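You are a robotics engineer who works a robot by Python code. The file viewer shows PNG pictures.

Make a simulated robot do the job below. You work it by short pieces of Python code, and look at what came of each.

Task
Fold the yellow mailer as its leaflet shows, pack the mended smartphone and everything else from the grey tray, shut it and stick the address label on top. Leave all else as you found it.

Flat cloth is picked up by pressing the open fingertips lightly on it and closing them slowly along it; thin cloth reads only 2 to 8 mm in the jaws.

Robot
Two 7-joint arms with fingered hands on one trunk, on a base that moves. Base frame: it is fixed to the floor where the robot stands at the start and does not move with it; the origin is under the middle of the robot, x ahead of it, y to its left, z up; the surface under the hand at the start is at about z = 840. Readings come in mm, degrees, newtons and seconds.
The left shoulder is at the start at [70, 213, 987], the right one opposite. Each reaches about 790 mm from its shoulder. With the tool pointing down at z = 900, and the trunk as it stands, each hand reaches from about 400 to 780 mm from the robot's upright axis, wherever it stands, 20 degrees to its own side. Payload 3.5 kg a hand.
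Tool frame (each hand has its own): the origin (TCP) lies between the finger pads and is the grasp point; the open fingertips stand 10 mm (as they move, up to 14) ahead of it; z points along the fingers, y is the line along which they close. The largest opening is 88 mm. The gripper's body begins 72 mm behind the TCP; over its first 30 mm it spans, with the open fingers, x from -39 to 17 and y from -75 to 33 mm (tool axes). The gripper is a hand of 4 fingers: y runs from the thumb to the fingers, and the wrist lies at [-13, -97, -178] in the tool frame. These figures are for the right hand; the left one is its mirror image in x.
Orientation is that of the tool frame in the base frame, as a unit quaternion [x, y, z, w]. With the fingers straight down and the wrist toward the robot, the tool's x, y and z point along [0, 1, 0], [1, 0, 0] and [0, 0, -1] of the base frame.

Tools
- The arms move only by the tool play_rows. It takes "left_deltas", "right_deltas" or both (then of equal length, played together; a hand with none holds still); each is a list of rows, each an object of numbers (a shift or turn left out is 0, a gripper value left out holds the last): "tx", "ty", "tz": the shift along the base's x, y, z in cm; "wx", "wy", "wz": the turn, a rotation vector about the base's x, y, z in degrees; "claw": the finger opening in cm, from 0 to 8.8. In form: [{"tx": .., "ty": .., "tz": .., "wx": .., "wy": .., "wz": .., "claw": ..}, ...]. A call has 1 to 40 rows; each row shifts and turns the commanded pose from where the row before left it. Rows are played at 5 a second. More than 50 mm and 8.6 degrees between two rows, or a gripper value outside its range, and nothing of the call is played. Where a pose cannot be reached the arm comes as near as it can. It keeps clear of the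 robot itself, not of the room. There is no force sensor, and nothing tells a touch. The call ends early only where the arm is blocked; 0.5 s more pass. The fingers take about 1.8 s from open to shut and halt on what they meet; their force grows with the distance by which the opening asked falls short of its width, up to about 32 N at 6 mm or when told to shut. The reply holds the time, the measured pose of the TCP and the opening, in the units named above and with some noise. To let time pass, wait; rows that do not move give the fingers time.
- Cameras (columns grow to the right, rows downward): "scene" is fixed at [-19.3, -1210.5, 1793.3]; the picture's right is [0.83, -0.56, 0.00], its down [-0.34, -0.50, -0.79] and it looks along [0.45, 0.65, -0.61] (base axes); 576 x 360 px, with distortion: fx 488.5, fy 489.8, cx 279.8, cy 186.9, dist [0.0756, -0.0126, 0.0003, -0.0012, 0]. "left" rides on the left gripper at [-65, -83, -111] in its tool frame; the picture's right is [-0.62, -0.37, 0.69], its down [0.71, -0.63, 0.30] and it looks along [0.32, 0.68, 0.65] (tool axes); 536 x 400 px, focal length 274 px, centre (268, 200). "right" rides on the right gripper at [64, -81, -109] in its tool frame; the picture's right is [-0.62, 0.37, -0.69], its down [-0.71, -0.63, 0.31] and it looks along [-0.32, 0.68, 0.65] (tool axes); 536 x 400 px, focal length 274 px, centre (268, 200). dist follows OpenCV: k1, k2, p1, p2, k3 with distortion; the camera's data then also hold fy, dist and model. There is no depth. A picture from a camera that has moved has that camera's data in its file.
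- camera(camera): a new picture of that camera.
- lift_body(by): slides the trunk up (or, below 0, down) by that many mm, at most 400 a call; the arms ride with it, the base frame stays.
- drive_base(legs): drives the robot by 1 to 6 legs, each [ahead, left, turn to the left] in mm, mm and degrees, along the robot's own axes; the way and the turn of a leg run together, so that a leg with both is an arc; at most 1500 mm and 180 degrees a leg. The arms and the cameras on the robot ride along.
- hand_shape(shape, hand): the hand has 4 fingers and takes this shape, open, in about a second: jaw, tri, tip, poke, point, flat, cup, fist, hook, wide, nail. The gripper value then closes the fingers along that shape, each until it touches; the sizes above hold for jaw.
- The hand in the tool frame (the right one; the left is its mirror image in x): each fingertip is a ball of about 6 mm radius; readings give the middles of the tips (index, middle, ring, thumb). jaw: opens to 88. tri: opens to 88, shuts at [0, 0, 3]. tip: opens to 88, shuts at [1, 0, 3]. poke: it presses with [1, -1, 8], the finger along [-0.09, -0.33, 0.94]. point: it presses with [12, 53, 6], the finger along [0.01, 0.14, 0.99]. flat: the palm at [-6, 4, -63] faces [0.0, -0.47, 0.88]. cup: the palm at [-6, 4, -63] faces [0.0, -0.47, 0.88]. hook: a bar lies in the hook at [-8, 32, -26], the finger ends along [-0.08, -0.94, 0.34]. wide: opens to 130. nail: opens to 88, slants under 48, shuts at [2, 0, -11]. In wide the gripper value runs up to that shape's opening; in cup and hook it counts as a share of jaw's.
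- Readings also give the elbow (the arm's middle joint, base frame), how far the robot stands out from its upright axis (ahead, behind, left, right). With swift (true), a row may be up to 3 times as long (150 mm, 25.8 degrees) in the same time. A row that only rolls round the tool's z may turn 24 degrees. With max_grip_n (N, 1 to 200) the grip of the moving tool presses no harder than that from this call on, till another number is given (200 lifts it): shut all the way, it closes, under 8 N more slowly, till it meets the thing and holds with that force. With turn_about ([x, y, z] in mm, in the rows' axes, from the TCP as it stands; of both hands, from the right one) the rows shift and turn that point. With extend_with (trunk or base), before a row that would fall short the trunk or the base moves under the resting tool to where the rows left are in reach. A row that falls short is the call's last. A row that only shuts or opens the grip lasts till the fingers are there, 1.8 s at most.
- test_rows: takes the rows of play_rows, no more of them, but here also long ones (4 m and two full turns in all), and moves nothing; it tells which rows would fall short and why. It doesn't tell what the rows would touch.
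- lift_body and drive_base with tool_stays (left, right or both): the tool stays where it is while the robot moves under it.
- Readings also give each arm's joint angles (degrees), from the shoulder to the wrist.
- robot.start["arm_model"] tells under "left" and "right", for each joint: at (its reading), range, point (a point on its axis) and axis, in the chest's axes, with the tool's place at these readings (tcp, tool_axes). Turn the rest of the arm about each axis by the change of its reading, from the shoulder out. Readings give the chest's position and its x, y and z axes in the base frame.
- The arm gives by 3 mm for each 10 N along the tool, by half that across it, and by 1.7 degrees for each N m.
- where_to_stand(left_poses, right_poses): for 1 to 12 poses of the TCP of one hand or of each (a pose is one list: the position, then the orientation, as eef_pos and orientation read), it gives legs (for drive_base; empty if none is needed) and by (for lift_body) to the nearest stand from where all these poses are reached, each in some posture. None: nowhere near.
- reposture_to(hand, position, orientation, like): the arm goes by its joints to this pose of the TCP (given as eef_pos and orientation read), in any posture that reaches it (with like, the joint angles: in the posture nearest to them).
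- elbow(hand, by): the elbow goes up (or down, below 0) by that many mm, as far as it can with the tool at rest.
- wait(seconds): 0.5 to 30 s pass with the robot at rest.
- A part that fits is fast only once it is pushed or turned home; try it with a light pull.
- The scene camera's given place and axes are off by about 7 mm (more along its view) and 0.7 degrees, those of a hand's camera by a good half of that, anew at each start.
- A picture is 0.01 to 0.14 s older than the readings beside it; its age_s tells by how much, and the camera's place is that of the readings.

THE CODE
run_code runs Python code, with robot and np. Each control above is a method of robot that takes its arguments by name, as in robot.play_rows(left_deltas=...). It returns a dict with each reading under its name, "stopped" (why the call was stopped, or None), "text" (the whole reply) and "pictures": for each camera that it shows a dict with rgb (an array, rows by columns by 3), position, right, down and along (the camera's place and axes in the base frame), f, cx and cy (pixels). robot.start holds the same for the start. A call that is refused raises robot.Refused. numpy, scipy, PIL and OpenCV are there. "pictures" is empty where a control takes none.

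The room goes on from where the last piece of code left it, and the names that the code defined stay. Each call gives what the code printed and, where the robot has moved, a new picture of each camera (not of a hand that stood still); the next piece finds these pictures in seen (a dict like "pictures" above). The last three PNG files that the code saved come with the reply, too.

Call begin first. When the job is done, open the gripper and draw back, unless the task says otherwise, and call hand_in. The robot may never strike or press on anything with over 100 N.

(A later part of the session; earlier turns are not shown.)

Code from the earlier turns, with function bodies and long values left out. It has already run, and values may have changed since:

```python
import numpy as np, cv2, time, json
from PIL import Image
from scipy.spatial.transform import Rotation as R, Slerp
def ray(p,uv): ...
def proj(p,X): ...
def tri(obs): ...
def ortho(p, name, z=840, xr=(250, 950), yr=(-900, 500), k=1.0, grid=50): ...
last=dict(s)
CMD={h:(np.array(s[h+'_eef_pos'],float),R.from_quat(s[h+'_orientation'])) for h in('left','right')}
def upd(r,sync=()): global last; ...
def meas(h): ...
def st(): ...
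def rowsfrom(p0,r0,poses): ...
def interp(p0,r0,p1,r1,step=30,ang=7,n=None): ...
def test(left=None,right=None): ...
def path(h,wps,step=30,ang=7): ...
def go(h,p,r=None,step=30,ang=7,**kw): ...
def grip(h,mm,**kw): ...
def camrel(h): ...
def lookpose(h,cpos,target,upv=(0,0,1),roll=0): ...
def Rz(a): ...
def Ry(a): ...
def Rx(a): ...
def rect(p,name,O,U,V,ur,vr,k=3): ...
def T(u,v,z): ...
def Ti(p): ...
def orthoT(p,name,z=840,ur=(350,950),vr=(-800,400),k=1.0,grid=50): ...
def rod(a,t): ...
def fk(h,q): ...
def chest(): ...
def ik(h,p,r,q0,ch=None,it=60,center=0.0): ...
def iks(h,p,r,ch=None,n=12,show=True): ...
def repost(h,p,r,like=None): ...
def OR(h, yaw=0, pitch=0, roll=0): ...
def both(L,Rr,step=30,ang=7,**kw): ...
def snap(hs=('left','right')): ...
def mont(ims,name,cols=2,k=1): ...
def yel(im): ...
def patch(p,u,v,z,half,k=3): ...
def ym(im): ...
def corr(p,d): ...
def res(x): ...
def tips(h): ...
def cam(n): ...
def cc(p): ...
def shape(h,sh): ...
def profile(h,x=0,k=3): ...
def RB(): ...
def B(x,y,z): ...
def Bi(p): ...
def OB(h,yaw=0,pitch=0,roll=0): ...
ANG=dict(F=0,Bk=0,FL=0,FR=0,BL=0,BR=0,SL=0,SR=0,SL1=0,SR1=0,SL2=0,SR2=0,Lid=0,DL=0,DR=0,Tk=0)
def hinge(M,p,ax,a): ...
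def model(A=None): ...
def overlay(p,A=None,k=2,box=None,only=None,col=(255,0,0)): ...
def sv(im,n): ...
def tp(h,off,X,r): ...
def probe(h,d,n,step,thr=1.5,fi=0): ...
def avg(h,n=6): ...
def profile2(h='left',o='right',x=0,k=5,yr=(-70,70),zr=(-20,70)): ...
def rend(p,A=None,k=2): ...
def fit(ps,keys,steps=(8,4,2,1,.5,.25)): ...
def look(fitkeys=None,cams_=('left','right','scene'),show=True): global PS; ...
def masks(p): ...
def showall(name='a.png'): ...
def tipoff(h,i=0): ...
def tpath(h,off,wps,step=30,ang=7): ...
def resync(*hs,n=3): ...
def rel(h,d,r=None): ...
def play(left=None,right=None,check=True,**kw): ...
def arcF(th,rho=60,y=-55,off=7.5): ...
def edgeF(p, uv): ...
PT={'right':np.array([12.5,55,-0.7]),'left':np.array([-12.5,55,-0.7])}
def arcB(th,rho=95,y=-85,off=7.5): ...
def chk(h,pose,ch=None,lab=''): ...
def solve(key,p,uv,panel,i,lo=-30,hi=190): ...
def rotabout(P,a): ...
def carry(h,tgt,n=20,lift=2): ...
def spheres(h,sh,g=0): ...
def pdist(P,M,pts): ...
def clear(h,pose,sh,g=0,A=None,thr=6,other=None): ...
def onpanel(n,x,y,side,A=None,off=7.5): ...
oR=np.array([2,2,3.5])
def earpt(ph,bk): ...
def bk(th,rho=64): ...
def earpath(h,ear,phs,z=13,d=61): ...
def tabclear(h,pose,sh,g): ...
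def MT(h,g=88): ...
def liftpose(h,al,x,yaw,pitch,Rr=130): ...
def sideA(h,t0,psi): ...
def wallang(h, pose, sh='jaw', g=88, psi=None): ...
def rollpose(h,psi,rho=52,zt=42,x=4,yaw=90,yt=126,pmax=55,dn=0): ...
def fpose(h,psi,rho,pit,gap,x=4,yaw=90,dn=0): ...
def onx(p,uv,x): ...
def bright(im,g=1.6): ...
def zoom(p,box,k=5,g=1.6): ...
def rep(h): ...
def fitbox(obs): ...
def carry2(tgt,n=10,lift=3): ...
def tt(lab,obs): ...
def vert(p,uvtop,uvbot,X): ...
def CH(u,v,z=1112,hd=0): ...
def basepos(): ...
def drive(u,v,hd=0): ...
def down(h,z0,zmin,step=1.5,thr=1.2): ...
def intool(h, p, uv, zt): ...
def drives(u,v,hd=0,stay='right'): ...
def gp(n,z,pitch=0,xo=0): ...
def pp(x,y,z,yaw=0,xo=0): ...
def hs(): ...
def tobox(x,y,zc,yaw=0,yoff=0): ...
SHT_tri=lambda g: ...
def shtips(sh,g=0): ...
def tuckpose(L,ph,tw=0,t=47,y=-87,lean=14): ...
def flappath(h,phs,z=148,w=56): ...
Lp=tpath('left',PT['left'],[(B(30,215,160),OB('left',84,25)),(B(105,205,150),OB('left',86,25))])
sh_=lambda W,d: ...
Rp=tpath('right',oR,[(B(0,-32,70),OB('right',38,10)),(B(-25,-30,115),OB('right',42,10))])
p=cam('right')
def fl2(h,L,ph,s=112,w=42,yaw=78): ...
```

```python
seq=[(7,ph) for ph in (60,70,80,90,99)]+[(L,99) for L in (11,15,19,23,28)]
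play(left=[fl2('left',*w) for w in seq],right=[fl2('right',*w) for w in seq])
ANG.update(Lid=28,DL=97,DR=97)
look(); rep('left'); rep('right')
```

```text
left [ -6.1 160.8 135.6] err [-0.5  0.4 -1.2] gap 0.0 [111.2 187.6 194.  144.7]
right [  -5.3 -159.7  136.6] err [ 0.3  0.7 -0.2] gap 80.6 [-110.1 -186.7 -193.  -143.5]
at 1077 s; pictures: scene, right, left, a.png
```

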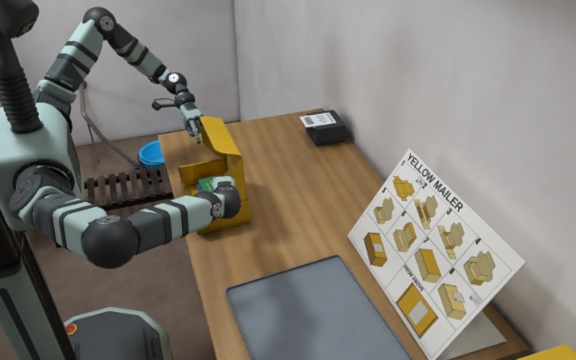

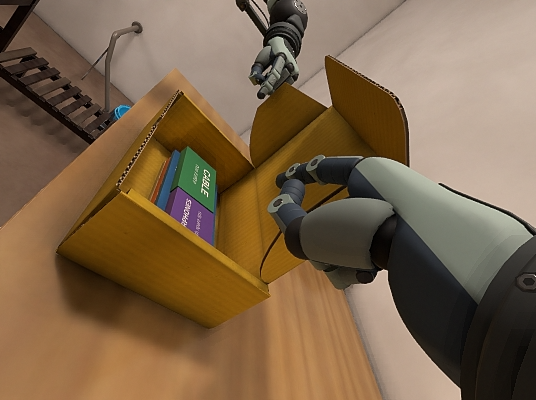

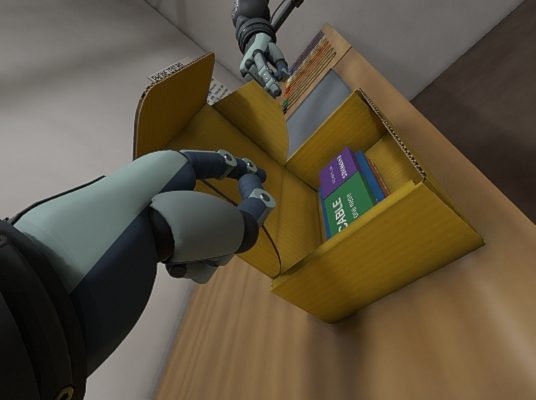

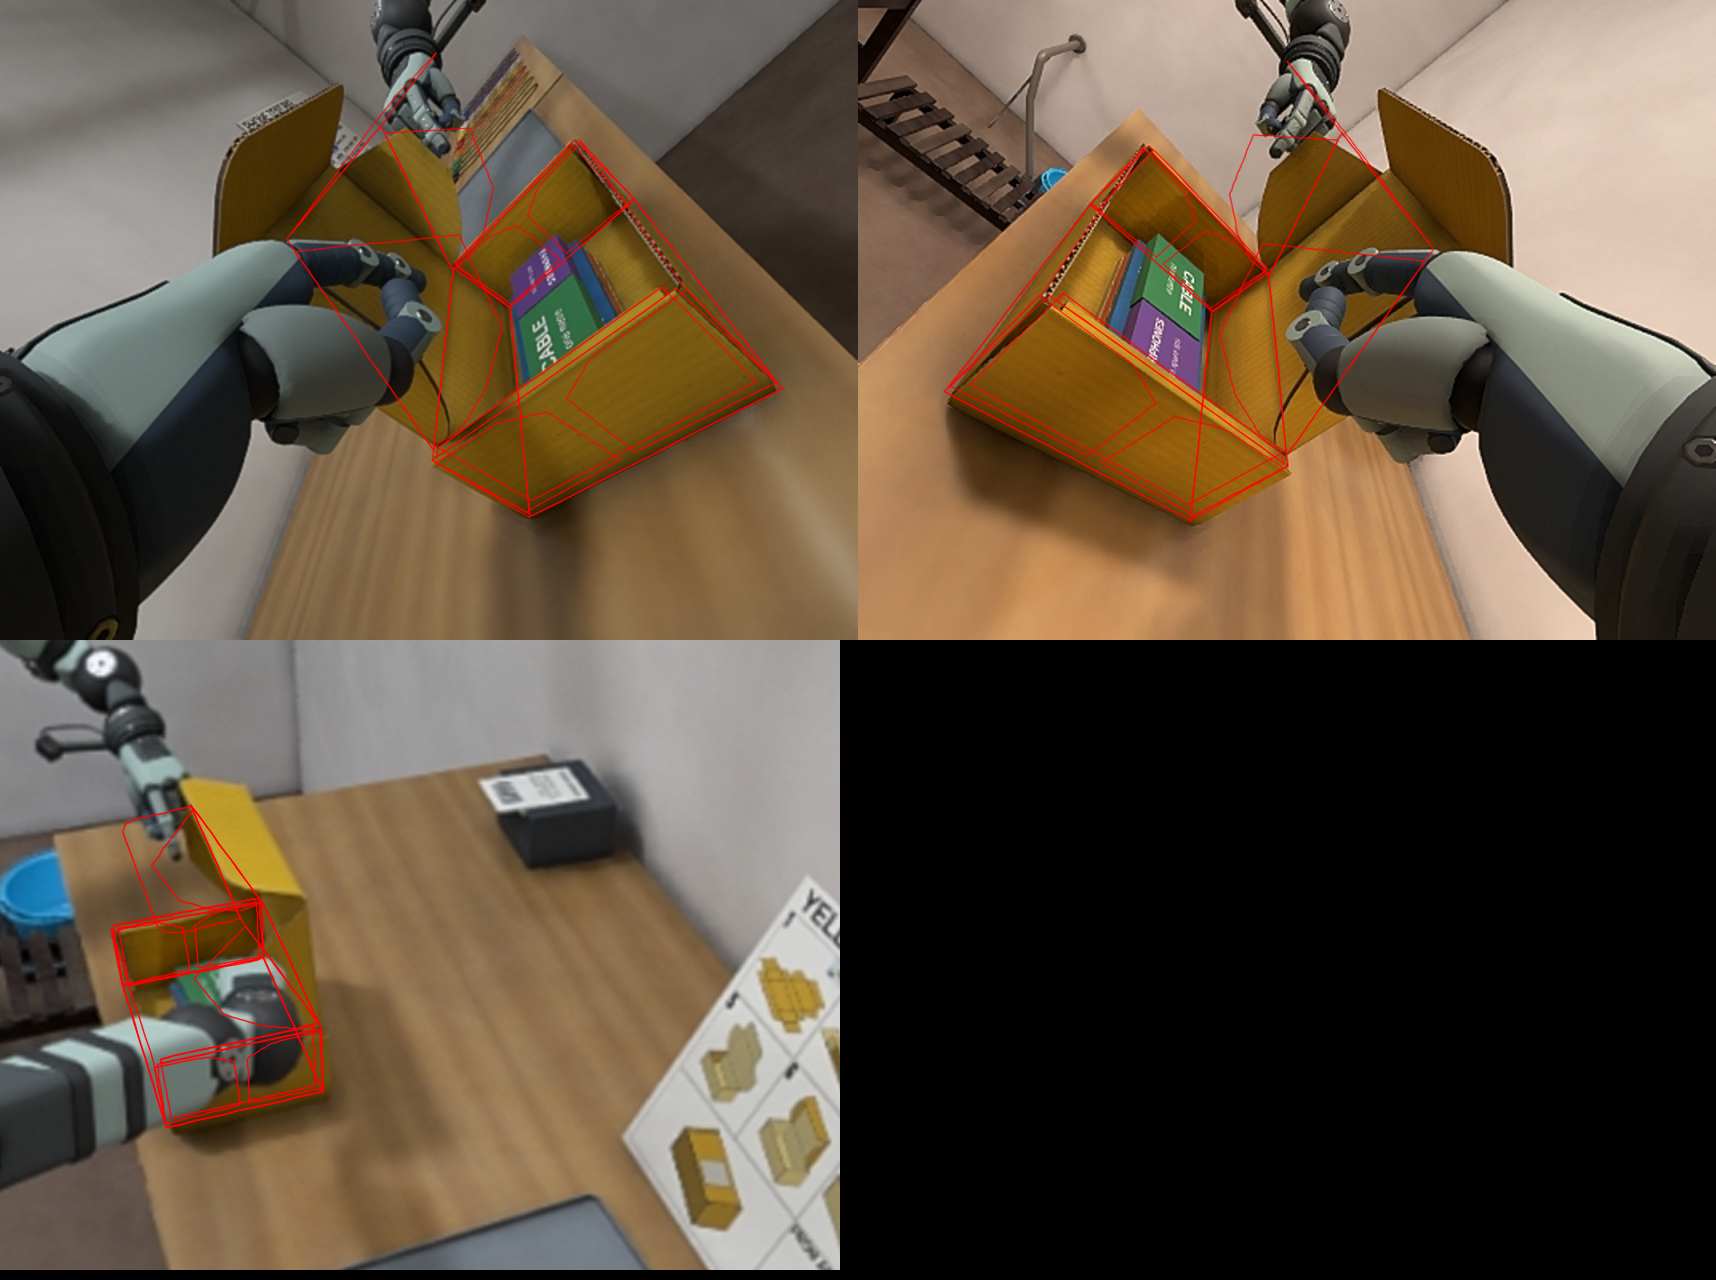

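```python
ANG.update(Lid=6,DL=72,DR=72)
def strad(h,L,dy=0,s=112,w=45,ph=99,psi=22,gap=46,back=0):
    g=1 if h=='left' else -1;n='DL' if g>0 else 'DR'
    X=onpanel(n,154+s,g*(108.5+w),-1,{'Lid':L,n:ph},off=7.5)+RB().apply([0,g*dy,0])
    a=np.radians(psi);yt=np.array([np.cos(a),-g*np.sin(a),0]);zt=np.array([-np.sin(a),-g*np.cos(a),0]);xt=np.cross(yt,zt)
    r=RB()*Ry(-(ANG['Bk']-90+L))*R.from_matrix(np.array([xt,yt,zt]).T)
    return tp(h,[0,-6-gap/2,3],X,r)
for h in('right','left'):
    for L,dy,ph in[(6,60,72),(6,25,72),(6,0,99),(30,0,99),(52,0,99)]:
        ps=strad(h,L,dy);print(h,L,dy,np.round(Bi(ps[0])),clear(h,ps,'tri',46,{'Lid':L,'DR':ph,'DL':ph},thr=8))
        if L!=30 and dy!=25: chk(h,ps)
```

```text
right 6 60 [  55. -161.  189.] {}
 right [([95, 58, 56, 85, -36, -47, 4], 48, [261, -451, 1113])]
right 6 25 [  55. -126.  189.] {'Lid:tip0': 2, 'Lid:tip1': 2, 'DR:tip0': 2, 'DR:tip1': 2, 'DR:tip3': 4}
right 6 0 [  55. -101.  189.] {'Lid:f0': 7, 'Lid:tip0': 1, 'Lid:f1': 7, 'Lid:tip1': 1, 'Lid:f2': 7, 'DR:f2': 7, 'DR:tip3': 1}
 right [([97, 52, 54, 90, -35, -37, 2], 49, [283, -433, 1121])]
right 30 0 [  12. -101.  169.] {'Lid:f0': 7, 'Lid:tip0': 1, 'Lid:f1': 7, 'Lid:tip1': 1, 'Lid:f2': 7, 'DR:f2': 7, 'DR:tip3': 1}
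right 52 0 [ -17. -101.  137.] {'Lid:f0': 7, 'Lid:tip0': 1, 'Lid:f1': 7, 'Lid:tip1': 1, 'Lid:f2': 7, 'DR:f2': 7, 'DR:tip3': 1}
 right [([85, 57, 55, 98, -47, -41, -49], 37, [262, -448, 1082])]
left 6 60 [ 55. 161. 189.] {}
 left [([94, 58, 57, 84, -36, -48, 5], 48, [259, 449, 1112])]
left 6 25 [ 55. 126. 189.] {'Lid:tip0': 2, 'Lid:tip1': 2, 'DL:tip0': 2, 'DL:tip1': 2, 'DL:tip3': 4}
left 6 0 [ 55. 101. 189.] {'Lid:f0': 7, 'Lid:tip0': 1, 'Lid:f1': 7, 'Lid:tip1': 1, 'Lid:f2': 7, 'DL:f2': 7, 'DL:tip3': 1}
 left [([96, 53, 54, 90, -35, -38, 2], 49, [280, 432, 1120])]
left 30 0 [ 12. 101. 169.] {'Lid:f0': 7, 'Lid:tip0': 1, 'Lid:f1': 7, 'Lid:tip1': 1, 'Lid:f2': 7, 'DL:f2': 7, 'DL:tip3': 1}
left 52 0 [-17. 101. 137.] {'Lid:f0': 7, 'Lid:tip0': 1, 'Lid:f1': 7, 'Lid:tip1': 1, 'Lid:f2': 7, 'DL:f2': 7, 'DL:tip3': 1}
 left [([85, 57, 55, 98, -47, -42, -49], 37, [259, 447, 1082])]
at 1077 s; pictures: none, as the robot has not moved
```

```python
look();st()
for h in('left','right'): rep(h)
```

```text
left [500.1  33.5 976.1] err [-0.4  0.5 -1.2] 0.3 gap 0.0 point q [139.8, 29.6, -9.1, 105.8, -54.5, -31.5, -74.0] elb [351.9, 278.1, 1289.9]
right [ 417.9 -276.3  977.1] err [ 0.5  0.6 -0.2] 0.1 gap 80.6 point q [126.3, 63.4, 44.2, 109.8, 10.5, -36.6, -98.3] elb [83.0, -511.1, 1189.7]
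t 1077.2 base [5.2, -5.7, -15.1] chest [12.4, -5.6, 1116.6]
left [ -6.1 160.8 135.6] err [-0.5  0.4 -1.2] gap 0.0 [111.2 187.6 194.  144.7]
right [  -5.3 -159.7  136.6] err [ 0.3  0.7 -0.2] gap 80.6 [-110.1 -186.7 -193.  -143.5]
at 1077 s; pictures: a.png
```

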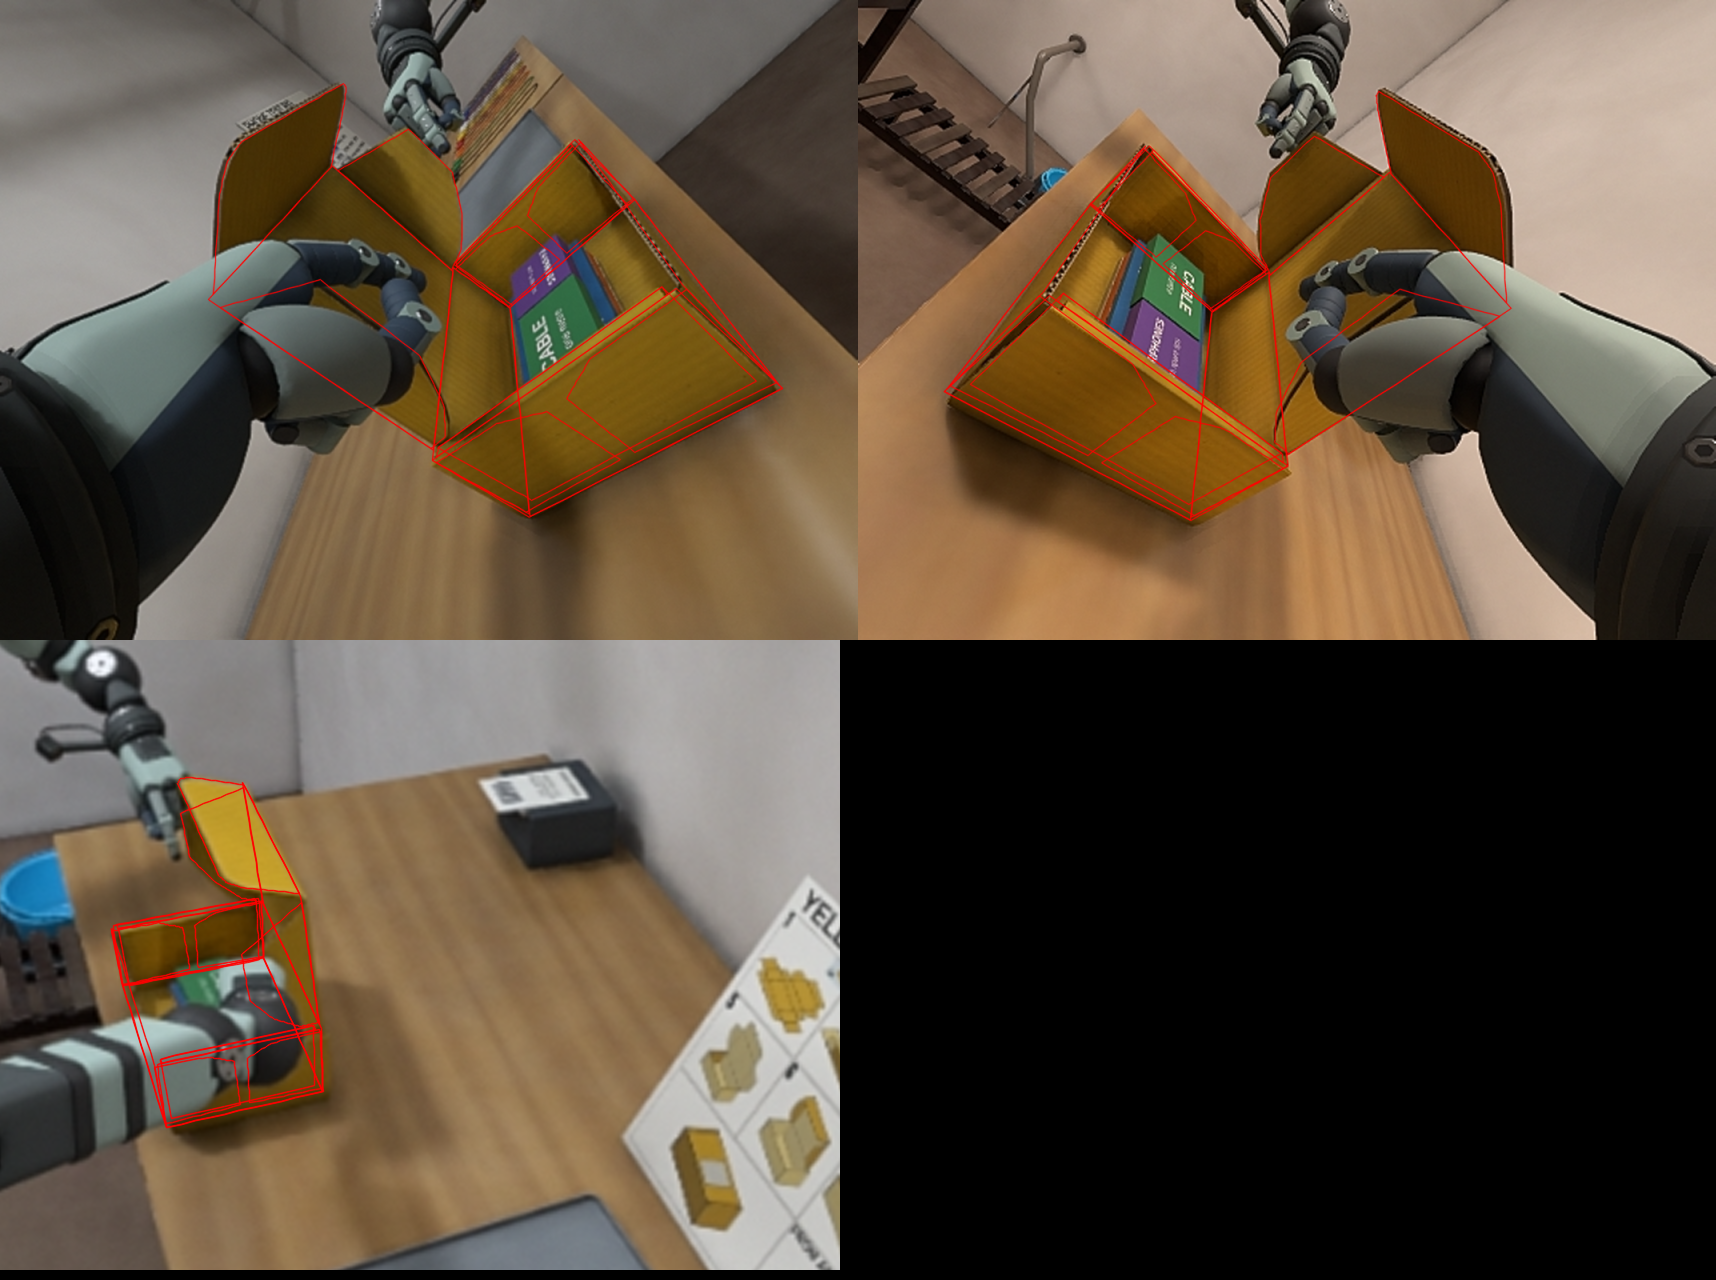

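```python
for h,g in(('left',1),('right',-1)):
    for d in([0,0,0],[-15,0,0],[-20,g*20,0],[-20,g*60,0],[-20,g*110,0]):
        print(h,d,clear(h,(CMD[h][0]+RB().apply(d),CMD[h][1]),'point',0,thr=10))
    for dy in(100,60,40,20,10,0):
        ps=strad(h,6,dy);print(h,dy,np.round(Bi(ps[0])),clear(h,ps,'tri',46,thr=8))
    chk(h,strad(h,6,90))
    for L in(6,20,35,52):
        ps=strad(h,L);print(h,L,np.round(Bi(ps[0])),clear(h,ps,'tri',46,A={'Lid':L,'DL':99,'DR':99},thr=8)); chk(h,ps)
```

```text
left [0, 0, 0] {'DL:f0': 7}
left [-15, 0, 0] {}
left [-20, 20, 0] {}
left [-20, 60, 0] {}
left [-20, 110, 0] {}
left 100 [ 55. 201. 189.] {}
left 60 [ 55. 161. 189.] {}
left 40 [ 55. 141. 189.] {}
left 20 [ 55. 121. 189.] {'Lid:f0': 8, 'Lid:tip0': 1, 'Lid:tip1': 1, 'DL:f0': 8, 'DL:tip0': 1, 'DL:tip1': 1, 'DL:tip3': -1}
left 10 [ 55. 111. 189.] {'Lid:f0': 7, 'Lid:tip0': 1, 'Lid:f1': 7, 'Lid:tip1': 1, 'DL:f0': 7, 'DL:tip0': 7, 'DL:tip1': 7, 'DL:th': 0, 'DL:tip3': -4}
left 0 [ 55. 101. 189.] {'Lid:f0': 7, 'Lid:tip0': 1, 'Lid:f1': 7, 'Lid:tip1': 1, 'Lid:f2': 7, 'DL:f2': 7, 'DL:th': -8, 'DL:tip3': 5}
 left [([92, 60, 59, 80, -38, -53, 7], 46, [251, 455, 1106])]
left 6 [ 55. 101. 189.] {'Lid:f0': 7, 'Lid:tip0': 1, 'Lid:f1': 7, 'Lid:tip1': 1, 'Lid:f2': 7, 'DL:f2': 7, 'DL:tip3': 1}
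 left [([96, 53, 54, 90, -35, -38, 2], 49, [280, 432, 1120])]
left 20 [ 29. 101. 180.] {'Lid:f0': 7, 'Lid:tip0': 1, 'Lid:f1': 7, 'Lid:tip1': 1, 'Lid:f2': 7, 'DL:f2': 7, 'DL:tip3': 1}
 left [([94, 56, 55, 95, -37, -37, -14], 47, [268, 442, 1111])]
left 35 [  4. 101. 163.] {'Lid:f0': 7, 'Lid:tip0': 1, 'Lid:f1': 7, 'Lid:tip1': 1, 'Lid:f2': 7, 'DL:f2': 7, 'DL:tip3': 1}
 left [([89, 58, 57, 98, -40, -39, -32], 44, [260, 448, 1097])]
left 52 [-17. 101. 137.] {'Lid:f0': 7, 'Lid:tip0': 1, 'Lid:f1': 7, 'Lid:tip1': 1, 'Lid:f2': 7, 'DL:f2': 7, 'DL:tip3': 1}
 left [([85, 57, 55, 98, -47, -42, -49], 37, [259, 447, 1082])]
right [0, 0, 0] {'DR:f0': 7}
right [-15, 0, 0] {}
right [-20, -20, 0] {}
right [-20, -60, 0] {}
right [-20, -110, 0] {}
right 100 [  55. -201.  189.] {}
right 60 [  55. -161.  189.] {}
right 40 [  55. -141.  189.] {}
right 20 [  55. -121.  189.] {'Lid:f0': 8, 'Lid:tip0': 1, 'Lid:tip1': 1, 'DR:f0': 8, 'DR:tip0': 1, 'DR:tip1': 1, 'DR:tip3': -1}
right 10 [  55. -111.  189.] {'Lid:f0': 7, 'Lid:tip0': 1, 'Lid:f1': 7, 'Lid:tip1': 1, 'DR:f0': 7, 'DR:tip0': 7, 'DR:tip1': 7, 'DR:th': 0, 'DR:tip3': -4}
right 0 [  55. -101.  189.] {'Lid:f0': 7, 'Lid:tip0': 1, 'Lid:f1': 7, 'Lid:tip1': 1, 'Lid:f2': 7, 'DR:f2': 7, 'DR:th': -8, 'DR:tip3': 5}
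 right [([93, 60, 59, 81, -37, -52, 6], 47, [252, -458, 1107])]
right 6 [  55. -101.  189.] {'Lid:f0': 7, 'Lid:tip0': 1, 'Lid:f1': 7, 'Lid:tip1': 1, 'Lid:f2': 7, 'DR:f2': 7, 'DR:tip3': 1}
 right [([97, 52, 54, 90, -35, -37, 2], 49, [283, -433, 1121])]
right 20 [  29. -101.  180.] {'Lid:f0': 7, 'Lid:tip0': 1, 'Lid:f1': 7, 'Lid:tip1': 1, 'Lid:f2': 7, 'DR:f2': 7, 'DR:tip3': 1}
 right [([94, 55, 55, 95, -37, -36, -15], 47, [271, -443, 1111])]
right 35 [   4. -101.  163.] {'Lid:f0': 7, 'Lid:tip0': 1, 'Lid:f1': 7, 'Lid:tip1': 1, 'Lid:f2': 7, 'DR:f2': 7, 'DR:tip3': 1}
 right [([90, 57, 56, 98, -40, -38, -32], 44, [262, -450, 1097])]
right 52 [ -17. -101.  137.] {'Lid:f0': 7, 'Lid:tip0': 1, 'Lid:f1': 7, 'Lid:tip1': 1, 'Lid:f2': 7, 'DR:f2': 7, 'DR:tip3': 1}
 right [([85, 57, 55, 98, -47, -41, -49], 37, [262, -448, 1082])]
at 1077 s; pictures: none, as the robot has not moved
```

```python
both([rel('left',[-18,0,0]),rel('left',[-20,120,30])],[rel('right',[-18,0,0]),rel('right',[-20,-120,30])],step=20)
for h in('left','right'):
    shape(h,'tri'); grip(h,50)
st()
for h in('left','right'):
    ps=strad(h,6,130,gap=50)
    print(h,Bi(ps[0]),np.degrees((ps[1]*CMD[h][1].inv()).magnitude()))
    print(test(**{h:path(h,[ps])}))
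```

```text
left tri [[-8.4, 49.6, 1.9], [7.3, 44.3, 3.9], [21.7, -6.1, -46.0], [-1.3, -46.4, 2.1]] 79.3
right tri [[6.9, 49.3, 2.5], [-6.8, 45.2, 4.2], [-21.3, -6.3, -47.1], [1.0, -45.9, 3.6]] 82.4
left [ 511.   155.1 1008.2] err [-1.2  1.   0.9] 0.3 gap 49.3 tri q [148.0, 43.1, -19.5, 94.9, -60.3, -52.1, -69.5] elb [316.4, 348.0, 1278.1]
right [ 367.  -387.  1006.7] err [-0.1  0.6 -0.6] 0.1 gap 49.4 tri q [142.1, 76.0, 38.2, 100.4, 32.4, -55.8, -114.2] elb [22.8, -525.0, 1173.8]
t 1084.0 base [5.2, -5.7, -15.1] chest [10.5, -5.8, 1117.5]
left [ 56.4 230.  189.4] 90.68554096788887
every row is in reach
left fingertips at the last pose, as now bent (base frame): [[600.0, 63.0, 1040.0], [601.0, 63.0, 1024.0], [602.0, 124.0, 1010.0], [551.0, 100.0, 1028.0]]
right [  56.4 -230.   189.4] 90.68554096788887
every row is in reach
right fingertips at the last pose, as now bent (base frame): [[489.0, -353.0, 1039.0], [490.0, -353.0, 1025.0], [461.0, -407.0, 1010.0], [428.0, -361.0, 1028.0]]
at 1084 s; pictures: scene, right, left
```

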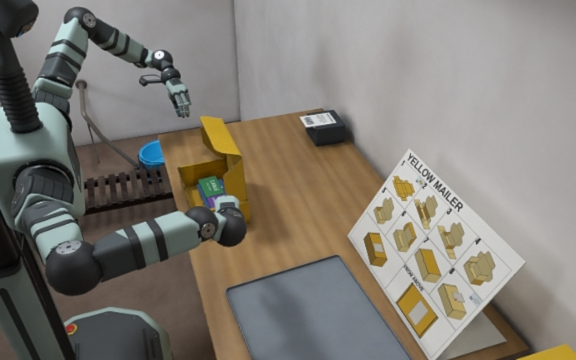

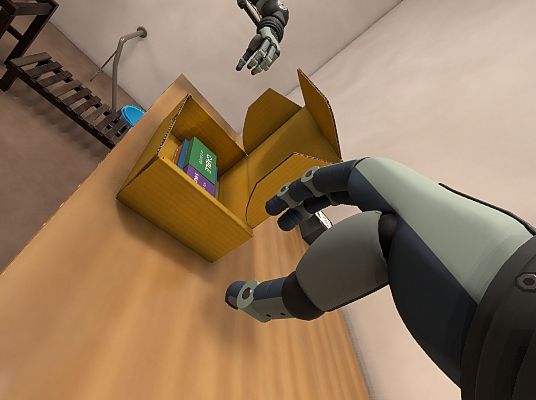

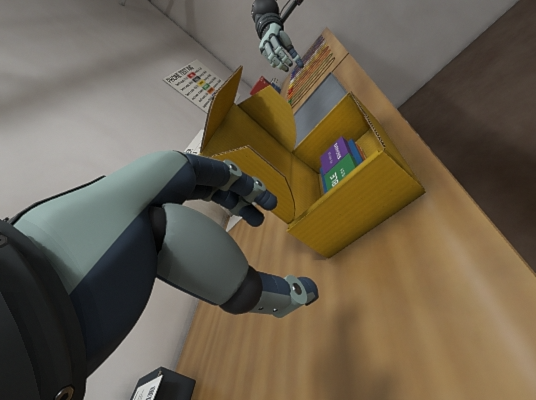

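```python
both([strad('left',6,130,gap=50)],[strad('right',6,130,gap=50)],step=20,ang=6)
st()
for h in('left','right'):
    print(test(**{h:path(h,[strad(h,6,0,gap=50)]+[strad(h,L,0,gap=50) for L in(15,25,35,45,52)])}))
```

```text
left [ 578.3   83.8 1028.5] err [-0.1 -0.4 -1.4] 0.2 gap 49.3 tri q [87.5, 60.9, 63.2, 72.4, -43.5, -60.5, 13.1] elb [355.4, 373.9, 1094.3]
right [ 459.7 -359.7 1029.3] err [ 0.4  0.5 -0.6] 0.2 gap 50.3 tri q [72.6, 64.8, 94.5, 78.3, -6.0, -62.1, -12.1] elb [99.3, -510.1, 1071.4]
t 1087.7 base [5.2, -5.7, -15.1] chest [11.1, -5.8, 1117.5]
every row is in reach
left fingertips at the last pose, as now bent (base frame): [[481.0, -40.0, 1006.0], [493.0, -43.0, 996.0], [508.0, 14.0, 975.0], [458.0, -9.0, 957.0]]
every row is in reach
right fingertips at the last pose, as now bent (base frame): [[439.0, -205.0, 1005.0], [450.0, -208.0, 996.0], [435.0, -265.0, 975.0], [402.0, -220.0, 956.0]]
at 1088 s; pictures: scene, right, left
```

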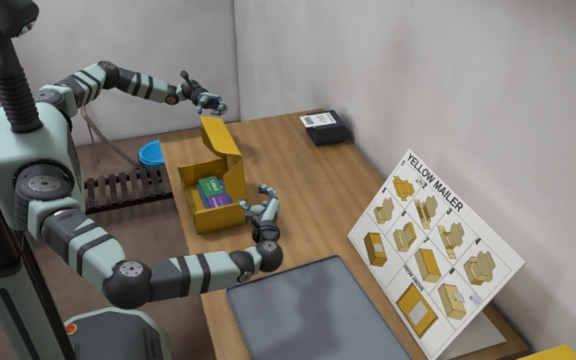

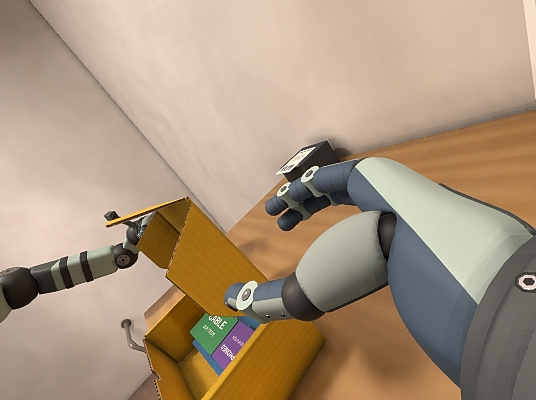

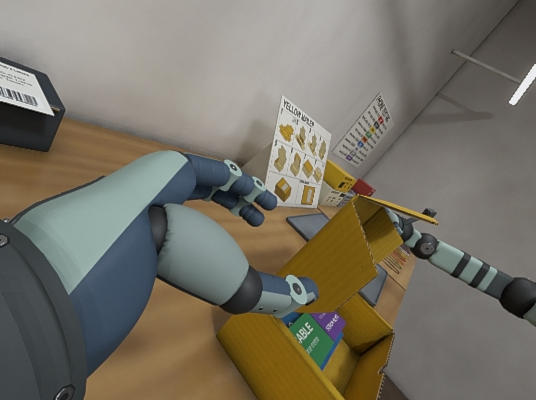

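```python
both([strad('left',6,35,gap=50)],[strad('right',6,35,gap=50)],step=15,ang=6)
look()
for h in('left','right'): print(h,np.round(Bi(tips(h))))
```

```text
left [[ 83. 119. 199.]
 [ 84. 121. 183.]
 [ 69. 180. 170.]
 [ 26. 144. 187.]]
right [[  85. -120.  196.]
 [  85. -121.  182.]
 [  73. -180.  167.]
 [  27. -145.  185.]]
at 1090 s; pictures: scene, right, left, a.png
```

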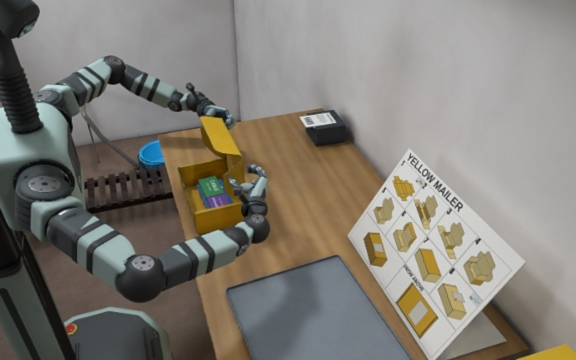

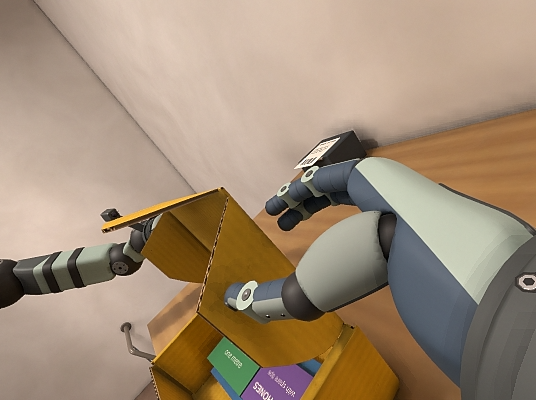

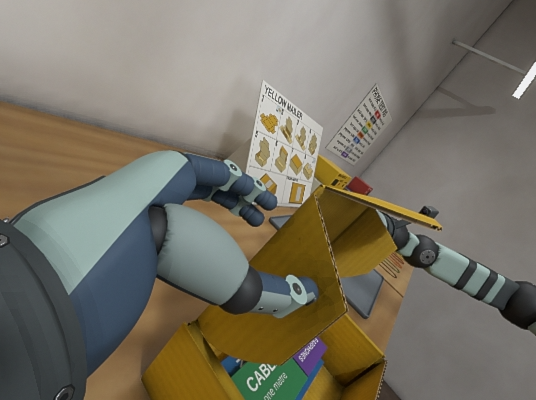

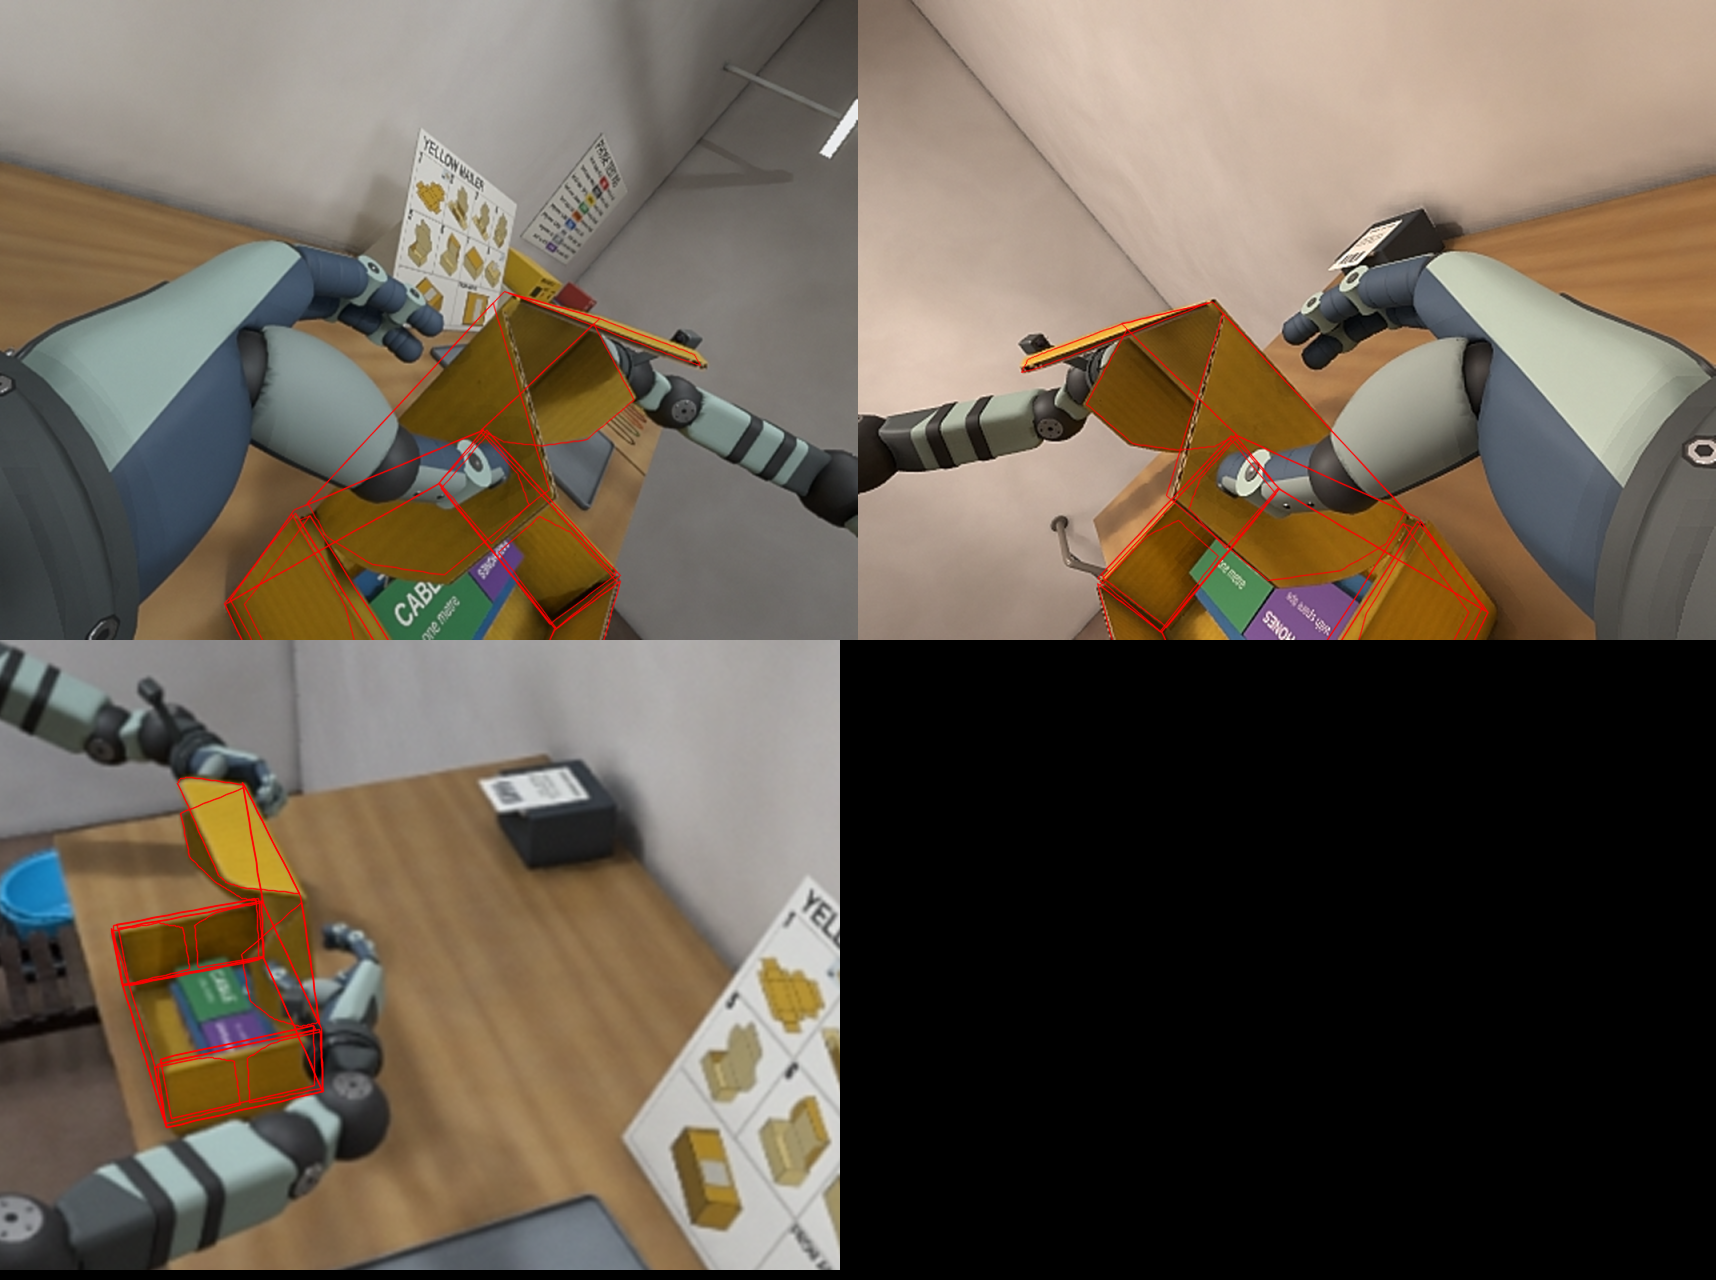

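```python
both([strad('left',6,0,gap=50)],[strad('right',6,0,gap=50)],step=7,ang=6)
both([strad('left',L,0,gap=50) for L in(12,18,24)],[strad('right',L,0,gap=50) for L in(12,18,24)],step=7,ang=3)
ANG.update(Lid=22,DL=98,DR=98)
look(['Lid','DL','DR'])
for h in('left','right'): rep(h);print(h,np.round(Bi(tips(h))))
```

```text
fit 12775 -> 12282 {'Lid': 20.5, 'DL': 99.0, 'DR': 96.0}
left [ 22.2  99.5 177.2] err [-1.1 -0.5  0.5] gap 50.3 [ 84.5  85.9 145.  109.5]
left [[ 44.  84. 194.]
 [ 50.  86. 180.]
 [ 41. 145. 162.]
 [ -5. 109. 166.]]
right [  24.2 -100.2  177.2] err [ 0.8 -0.1  0.5] gap 51.5 [ -85.   -86.3 -145.4 -110.8]
right [[  47.  -85.  194.]
 [  52.  -86.  180.]
 [  44. -145.  163.]
 [  -4. -111.  166.]]
at 1094 s; pictures: scene, right, left, a.png
```

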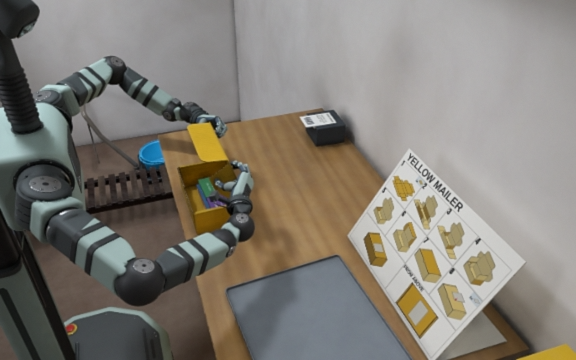

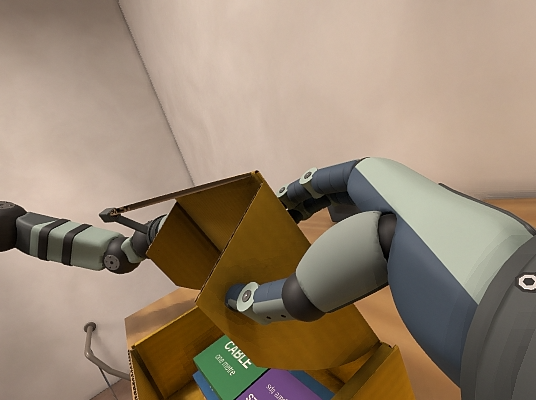

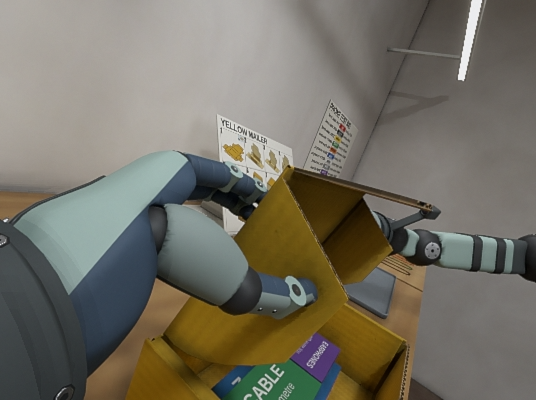

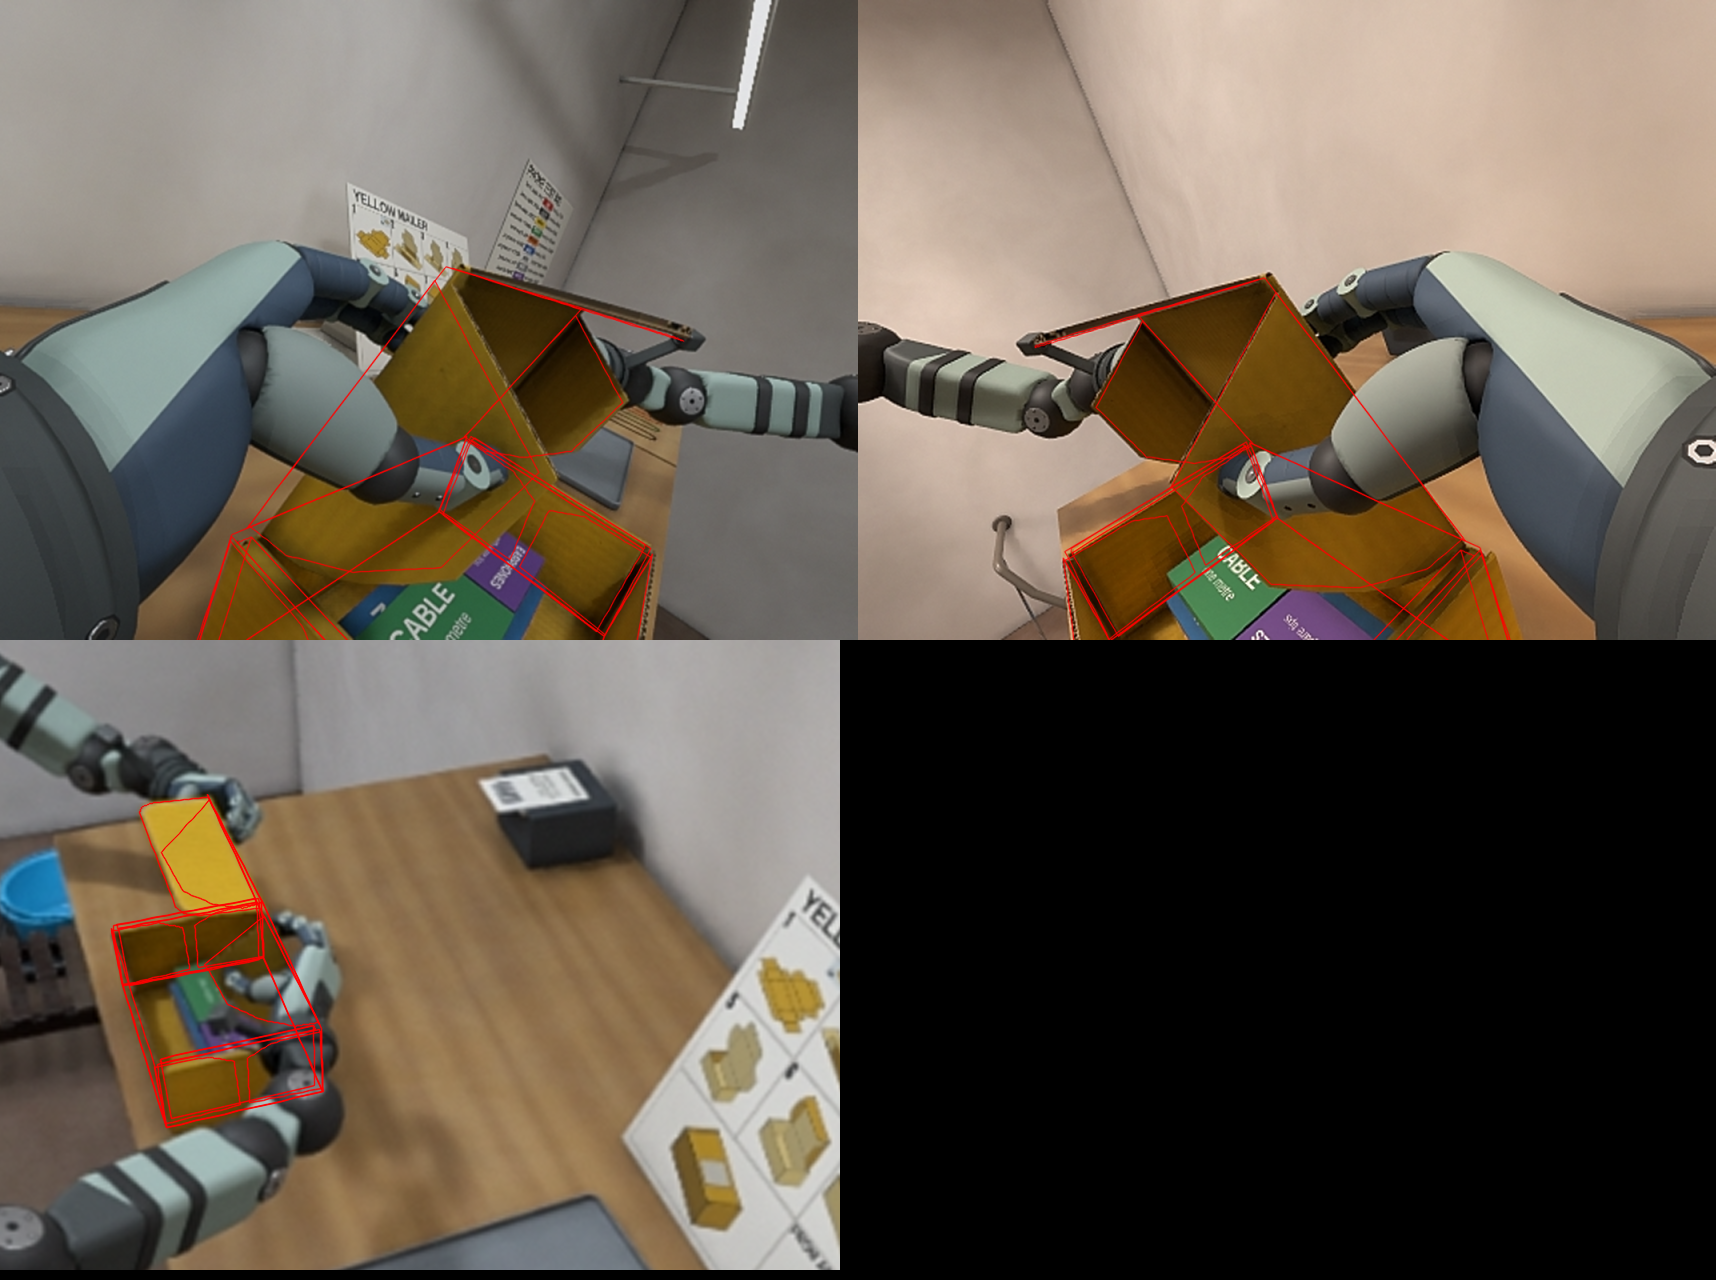

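```python
both([strad('left',L,0,gap=50) for L in(30,36,42)],[strad('right',L,0,gap=50) for L in(30,36,42)],step=7,ang=3)
ANG.update(Lid=38,DL=98,DR=97)
look(['Lid','DL','DR'])
for h in('left','right'): rep(h);print(h,np.round(Bi(tips(h))))
```

```text
fit 18857 -> 17141 {'Lid': 40.5, 'DL': 89.5, 'DR': 84.0}
left [ -5.7  98.8 153.9] err [-1.6 -1.3 -0.5] gap 50.1 [ 84.3  85.1 144.2 108.6]
left [[ 10.  84. 176.]
 [ 20.  85. 165.]
 [ 17. 144. 146.]
 [-30. 109. 134.]]
right [  -3.3 -101.2  156.2] err [ 0.9 -1.2  1.8] gap 32.8 [ -88.8  -90.2 -149.3 -106.9]
right [[   8.  -89.  174.]
 [  16.  -90.  162.]
 [  21. -149.  150.]
 [ -19. -107.  143.]]
at 1096 s; pictures: scene, right, left, a.png
```

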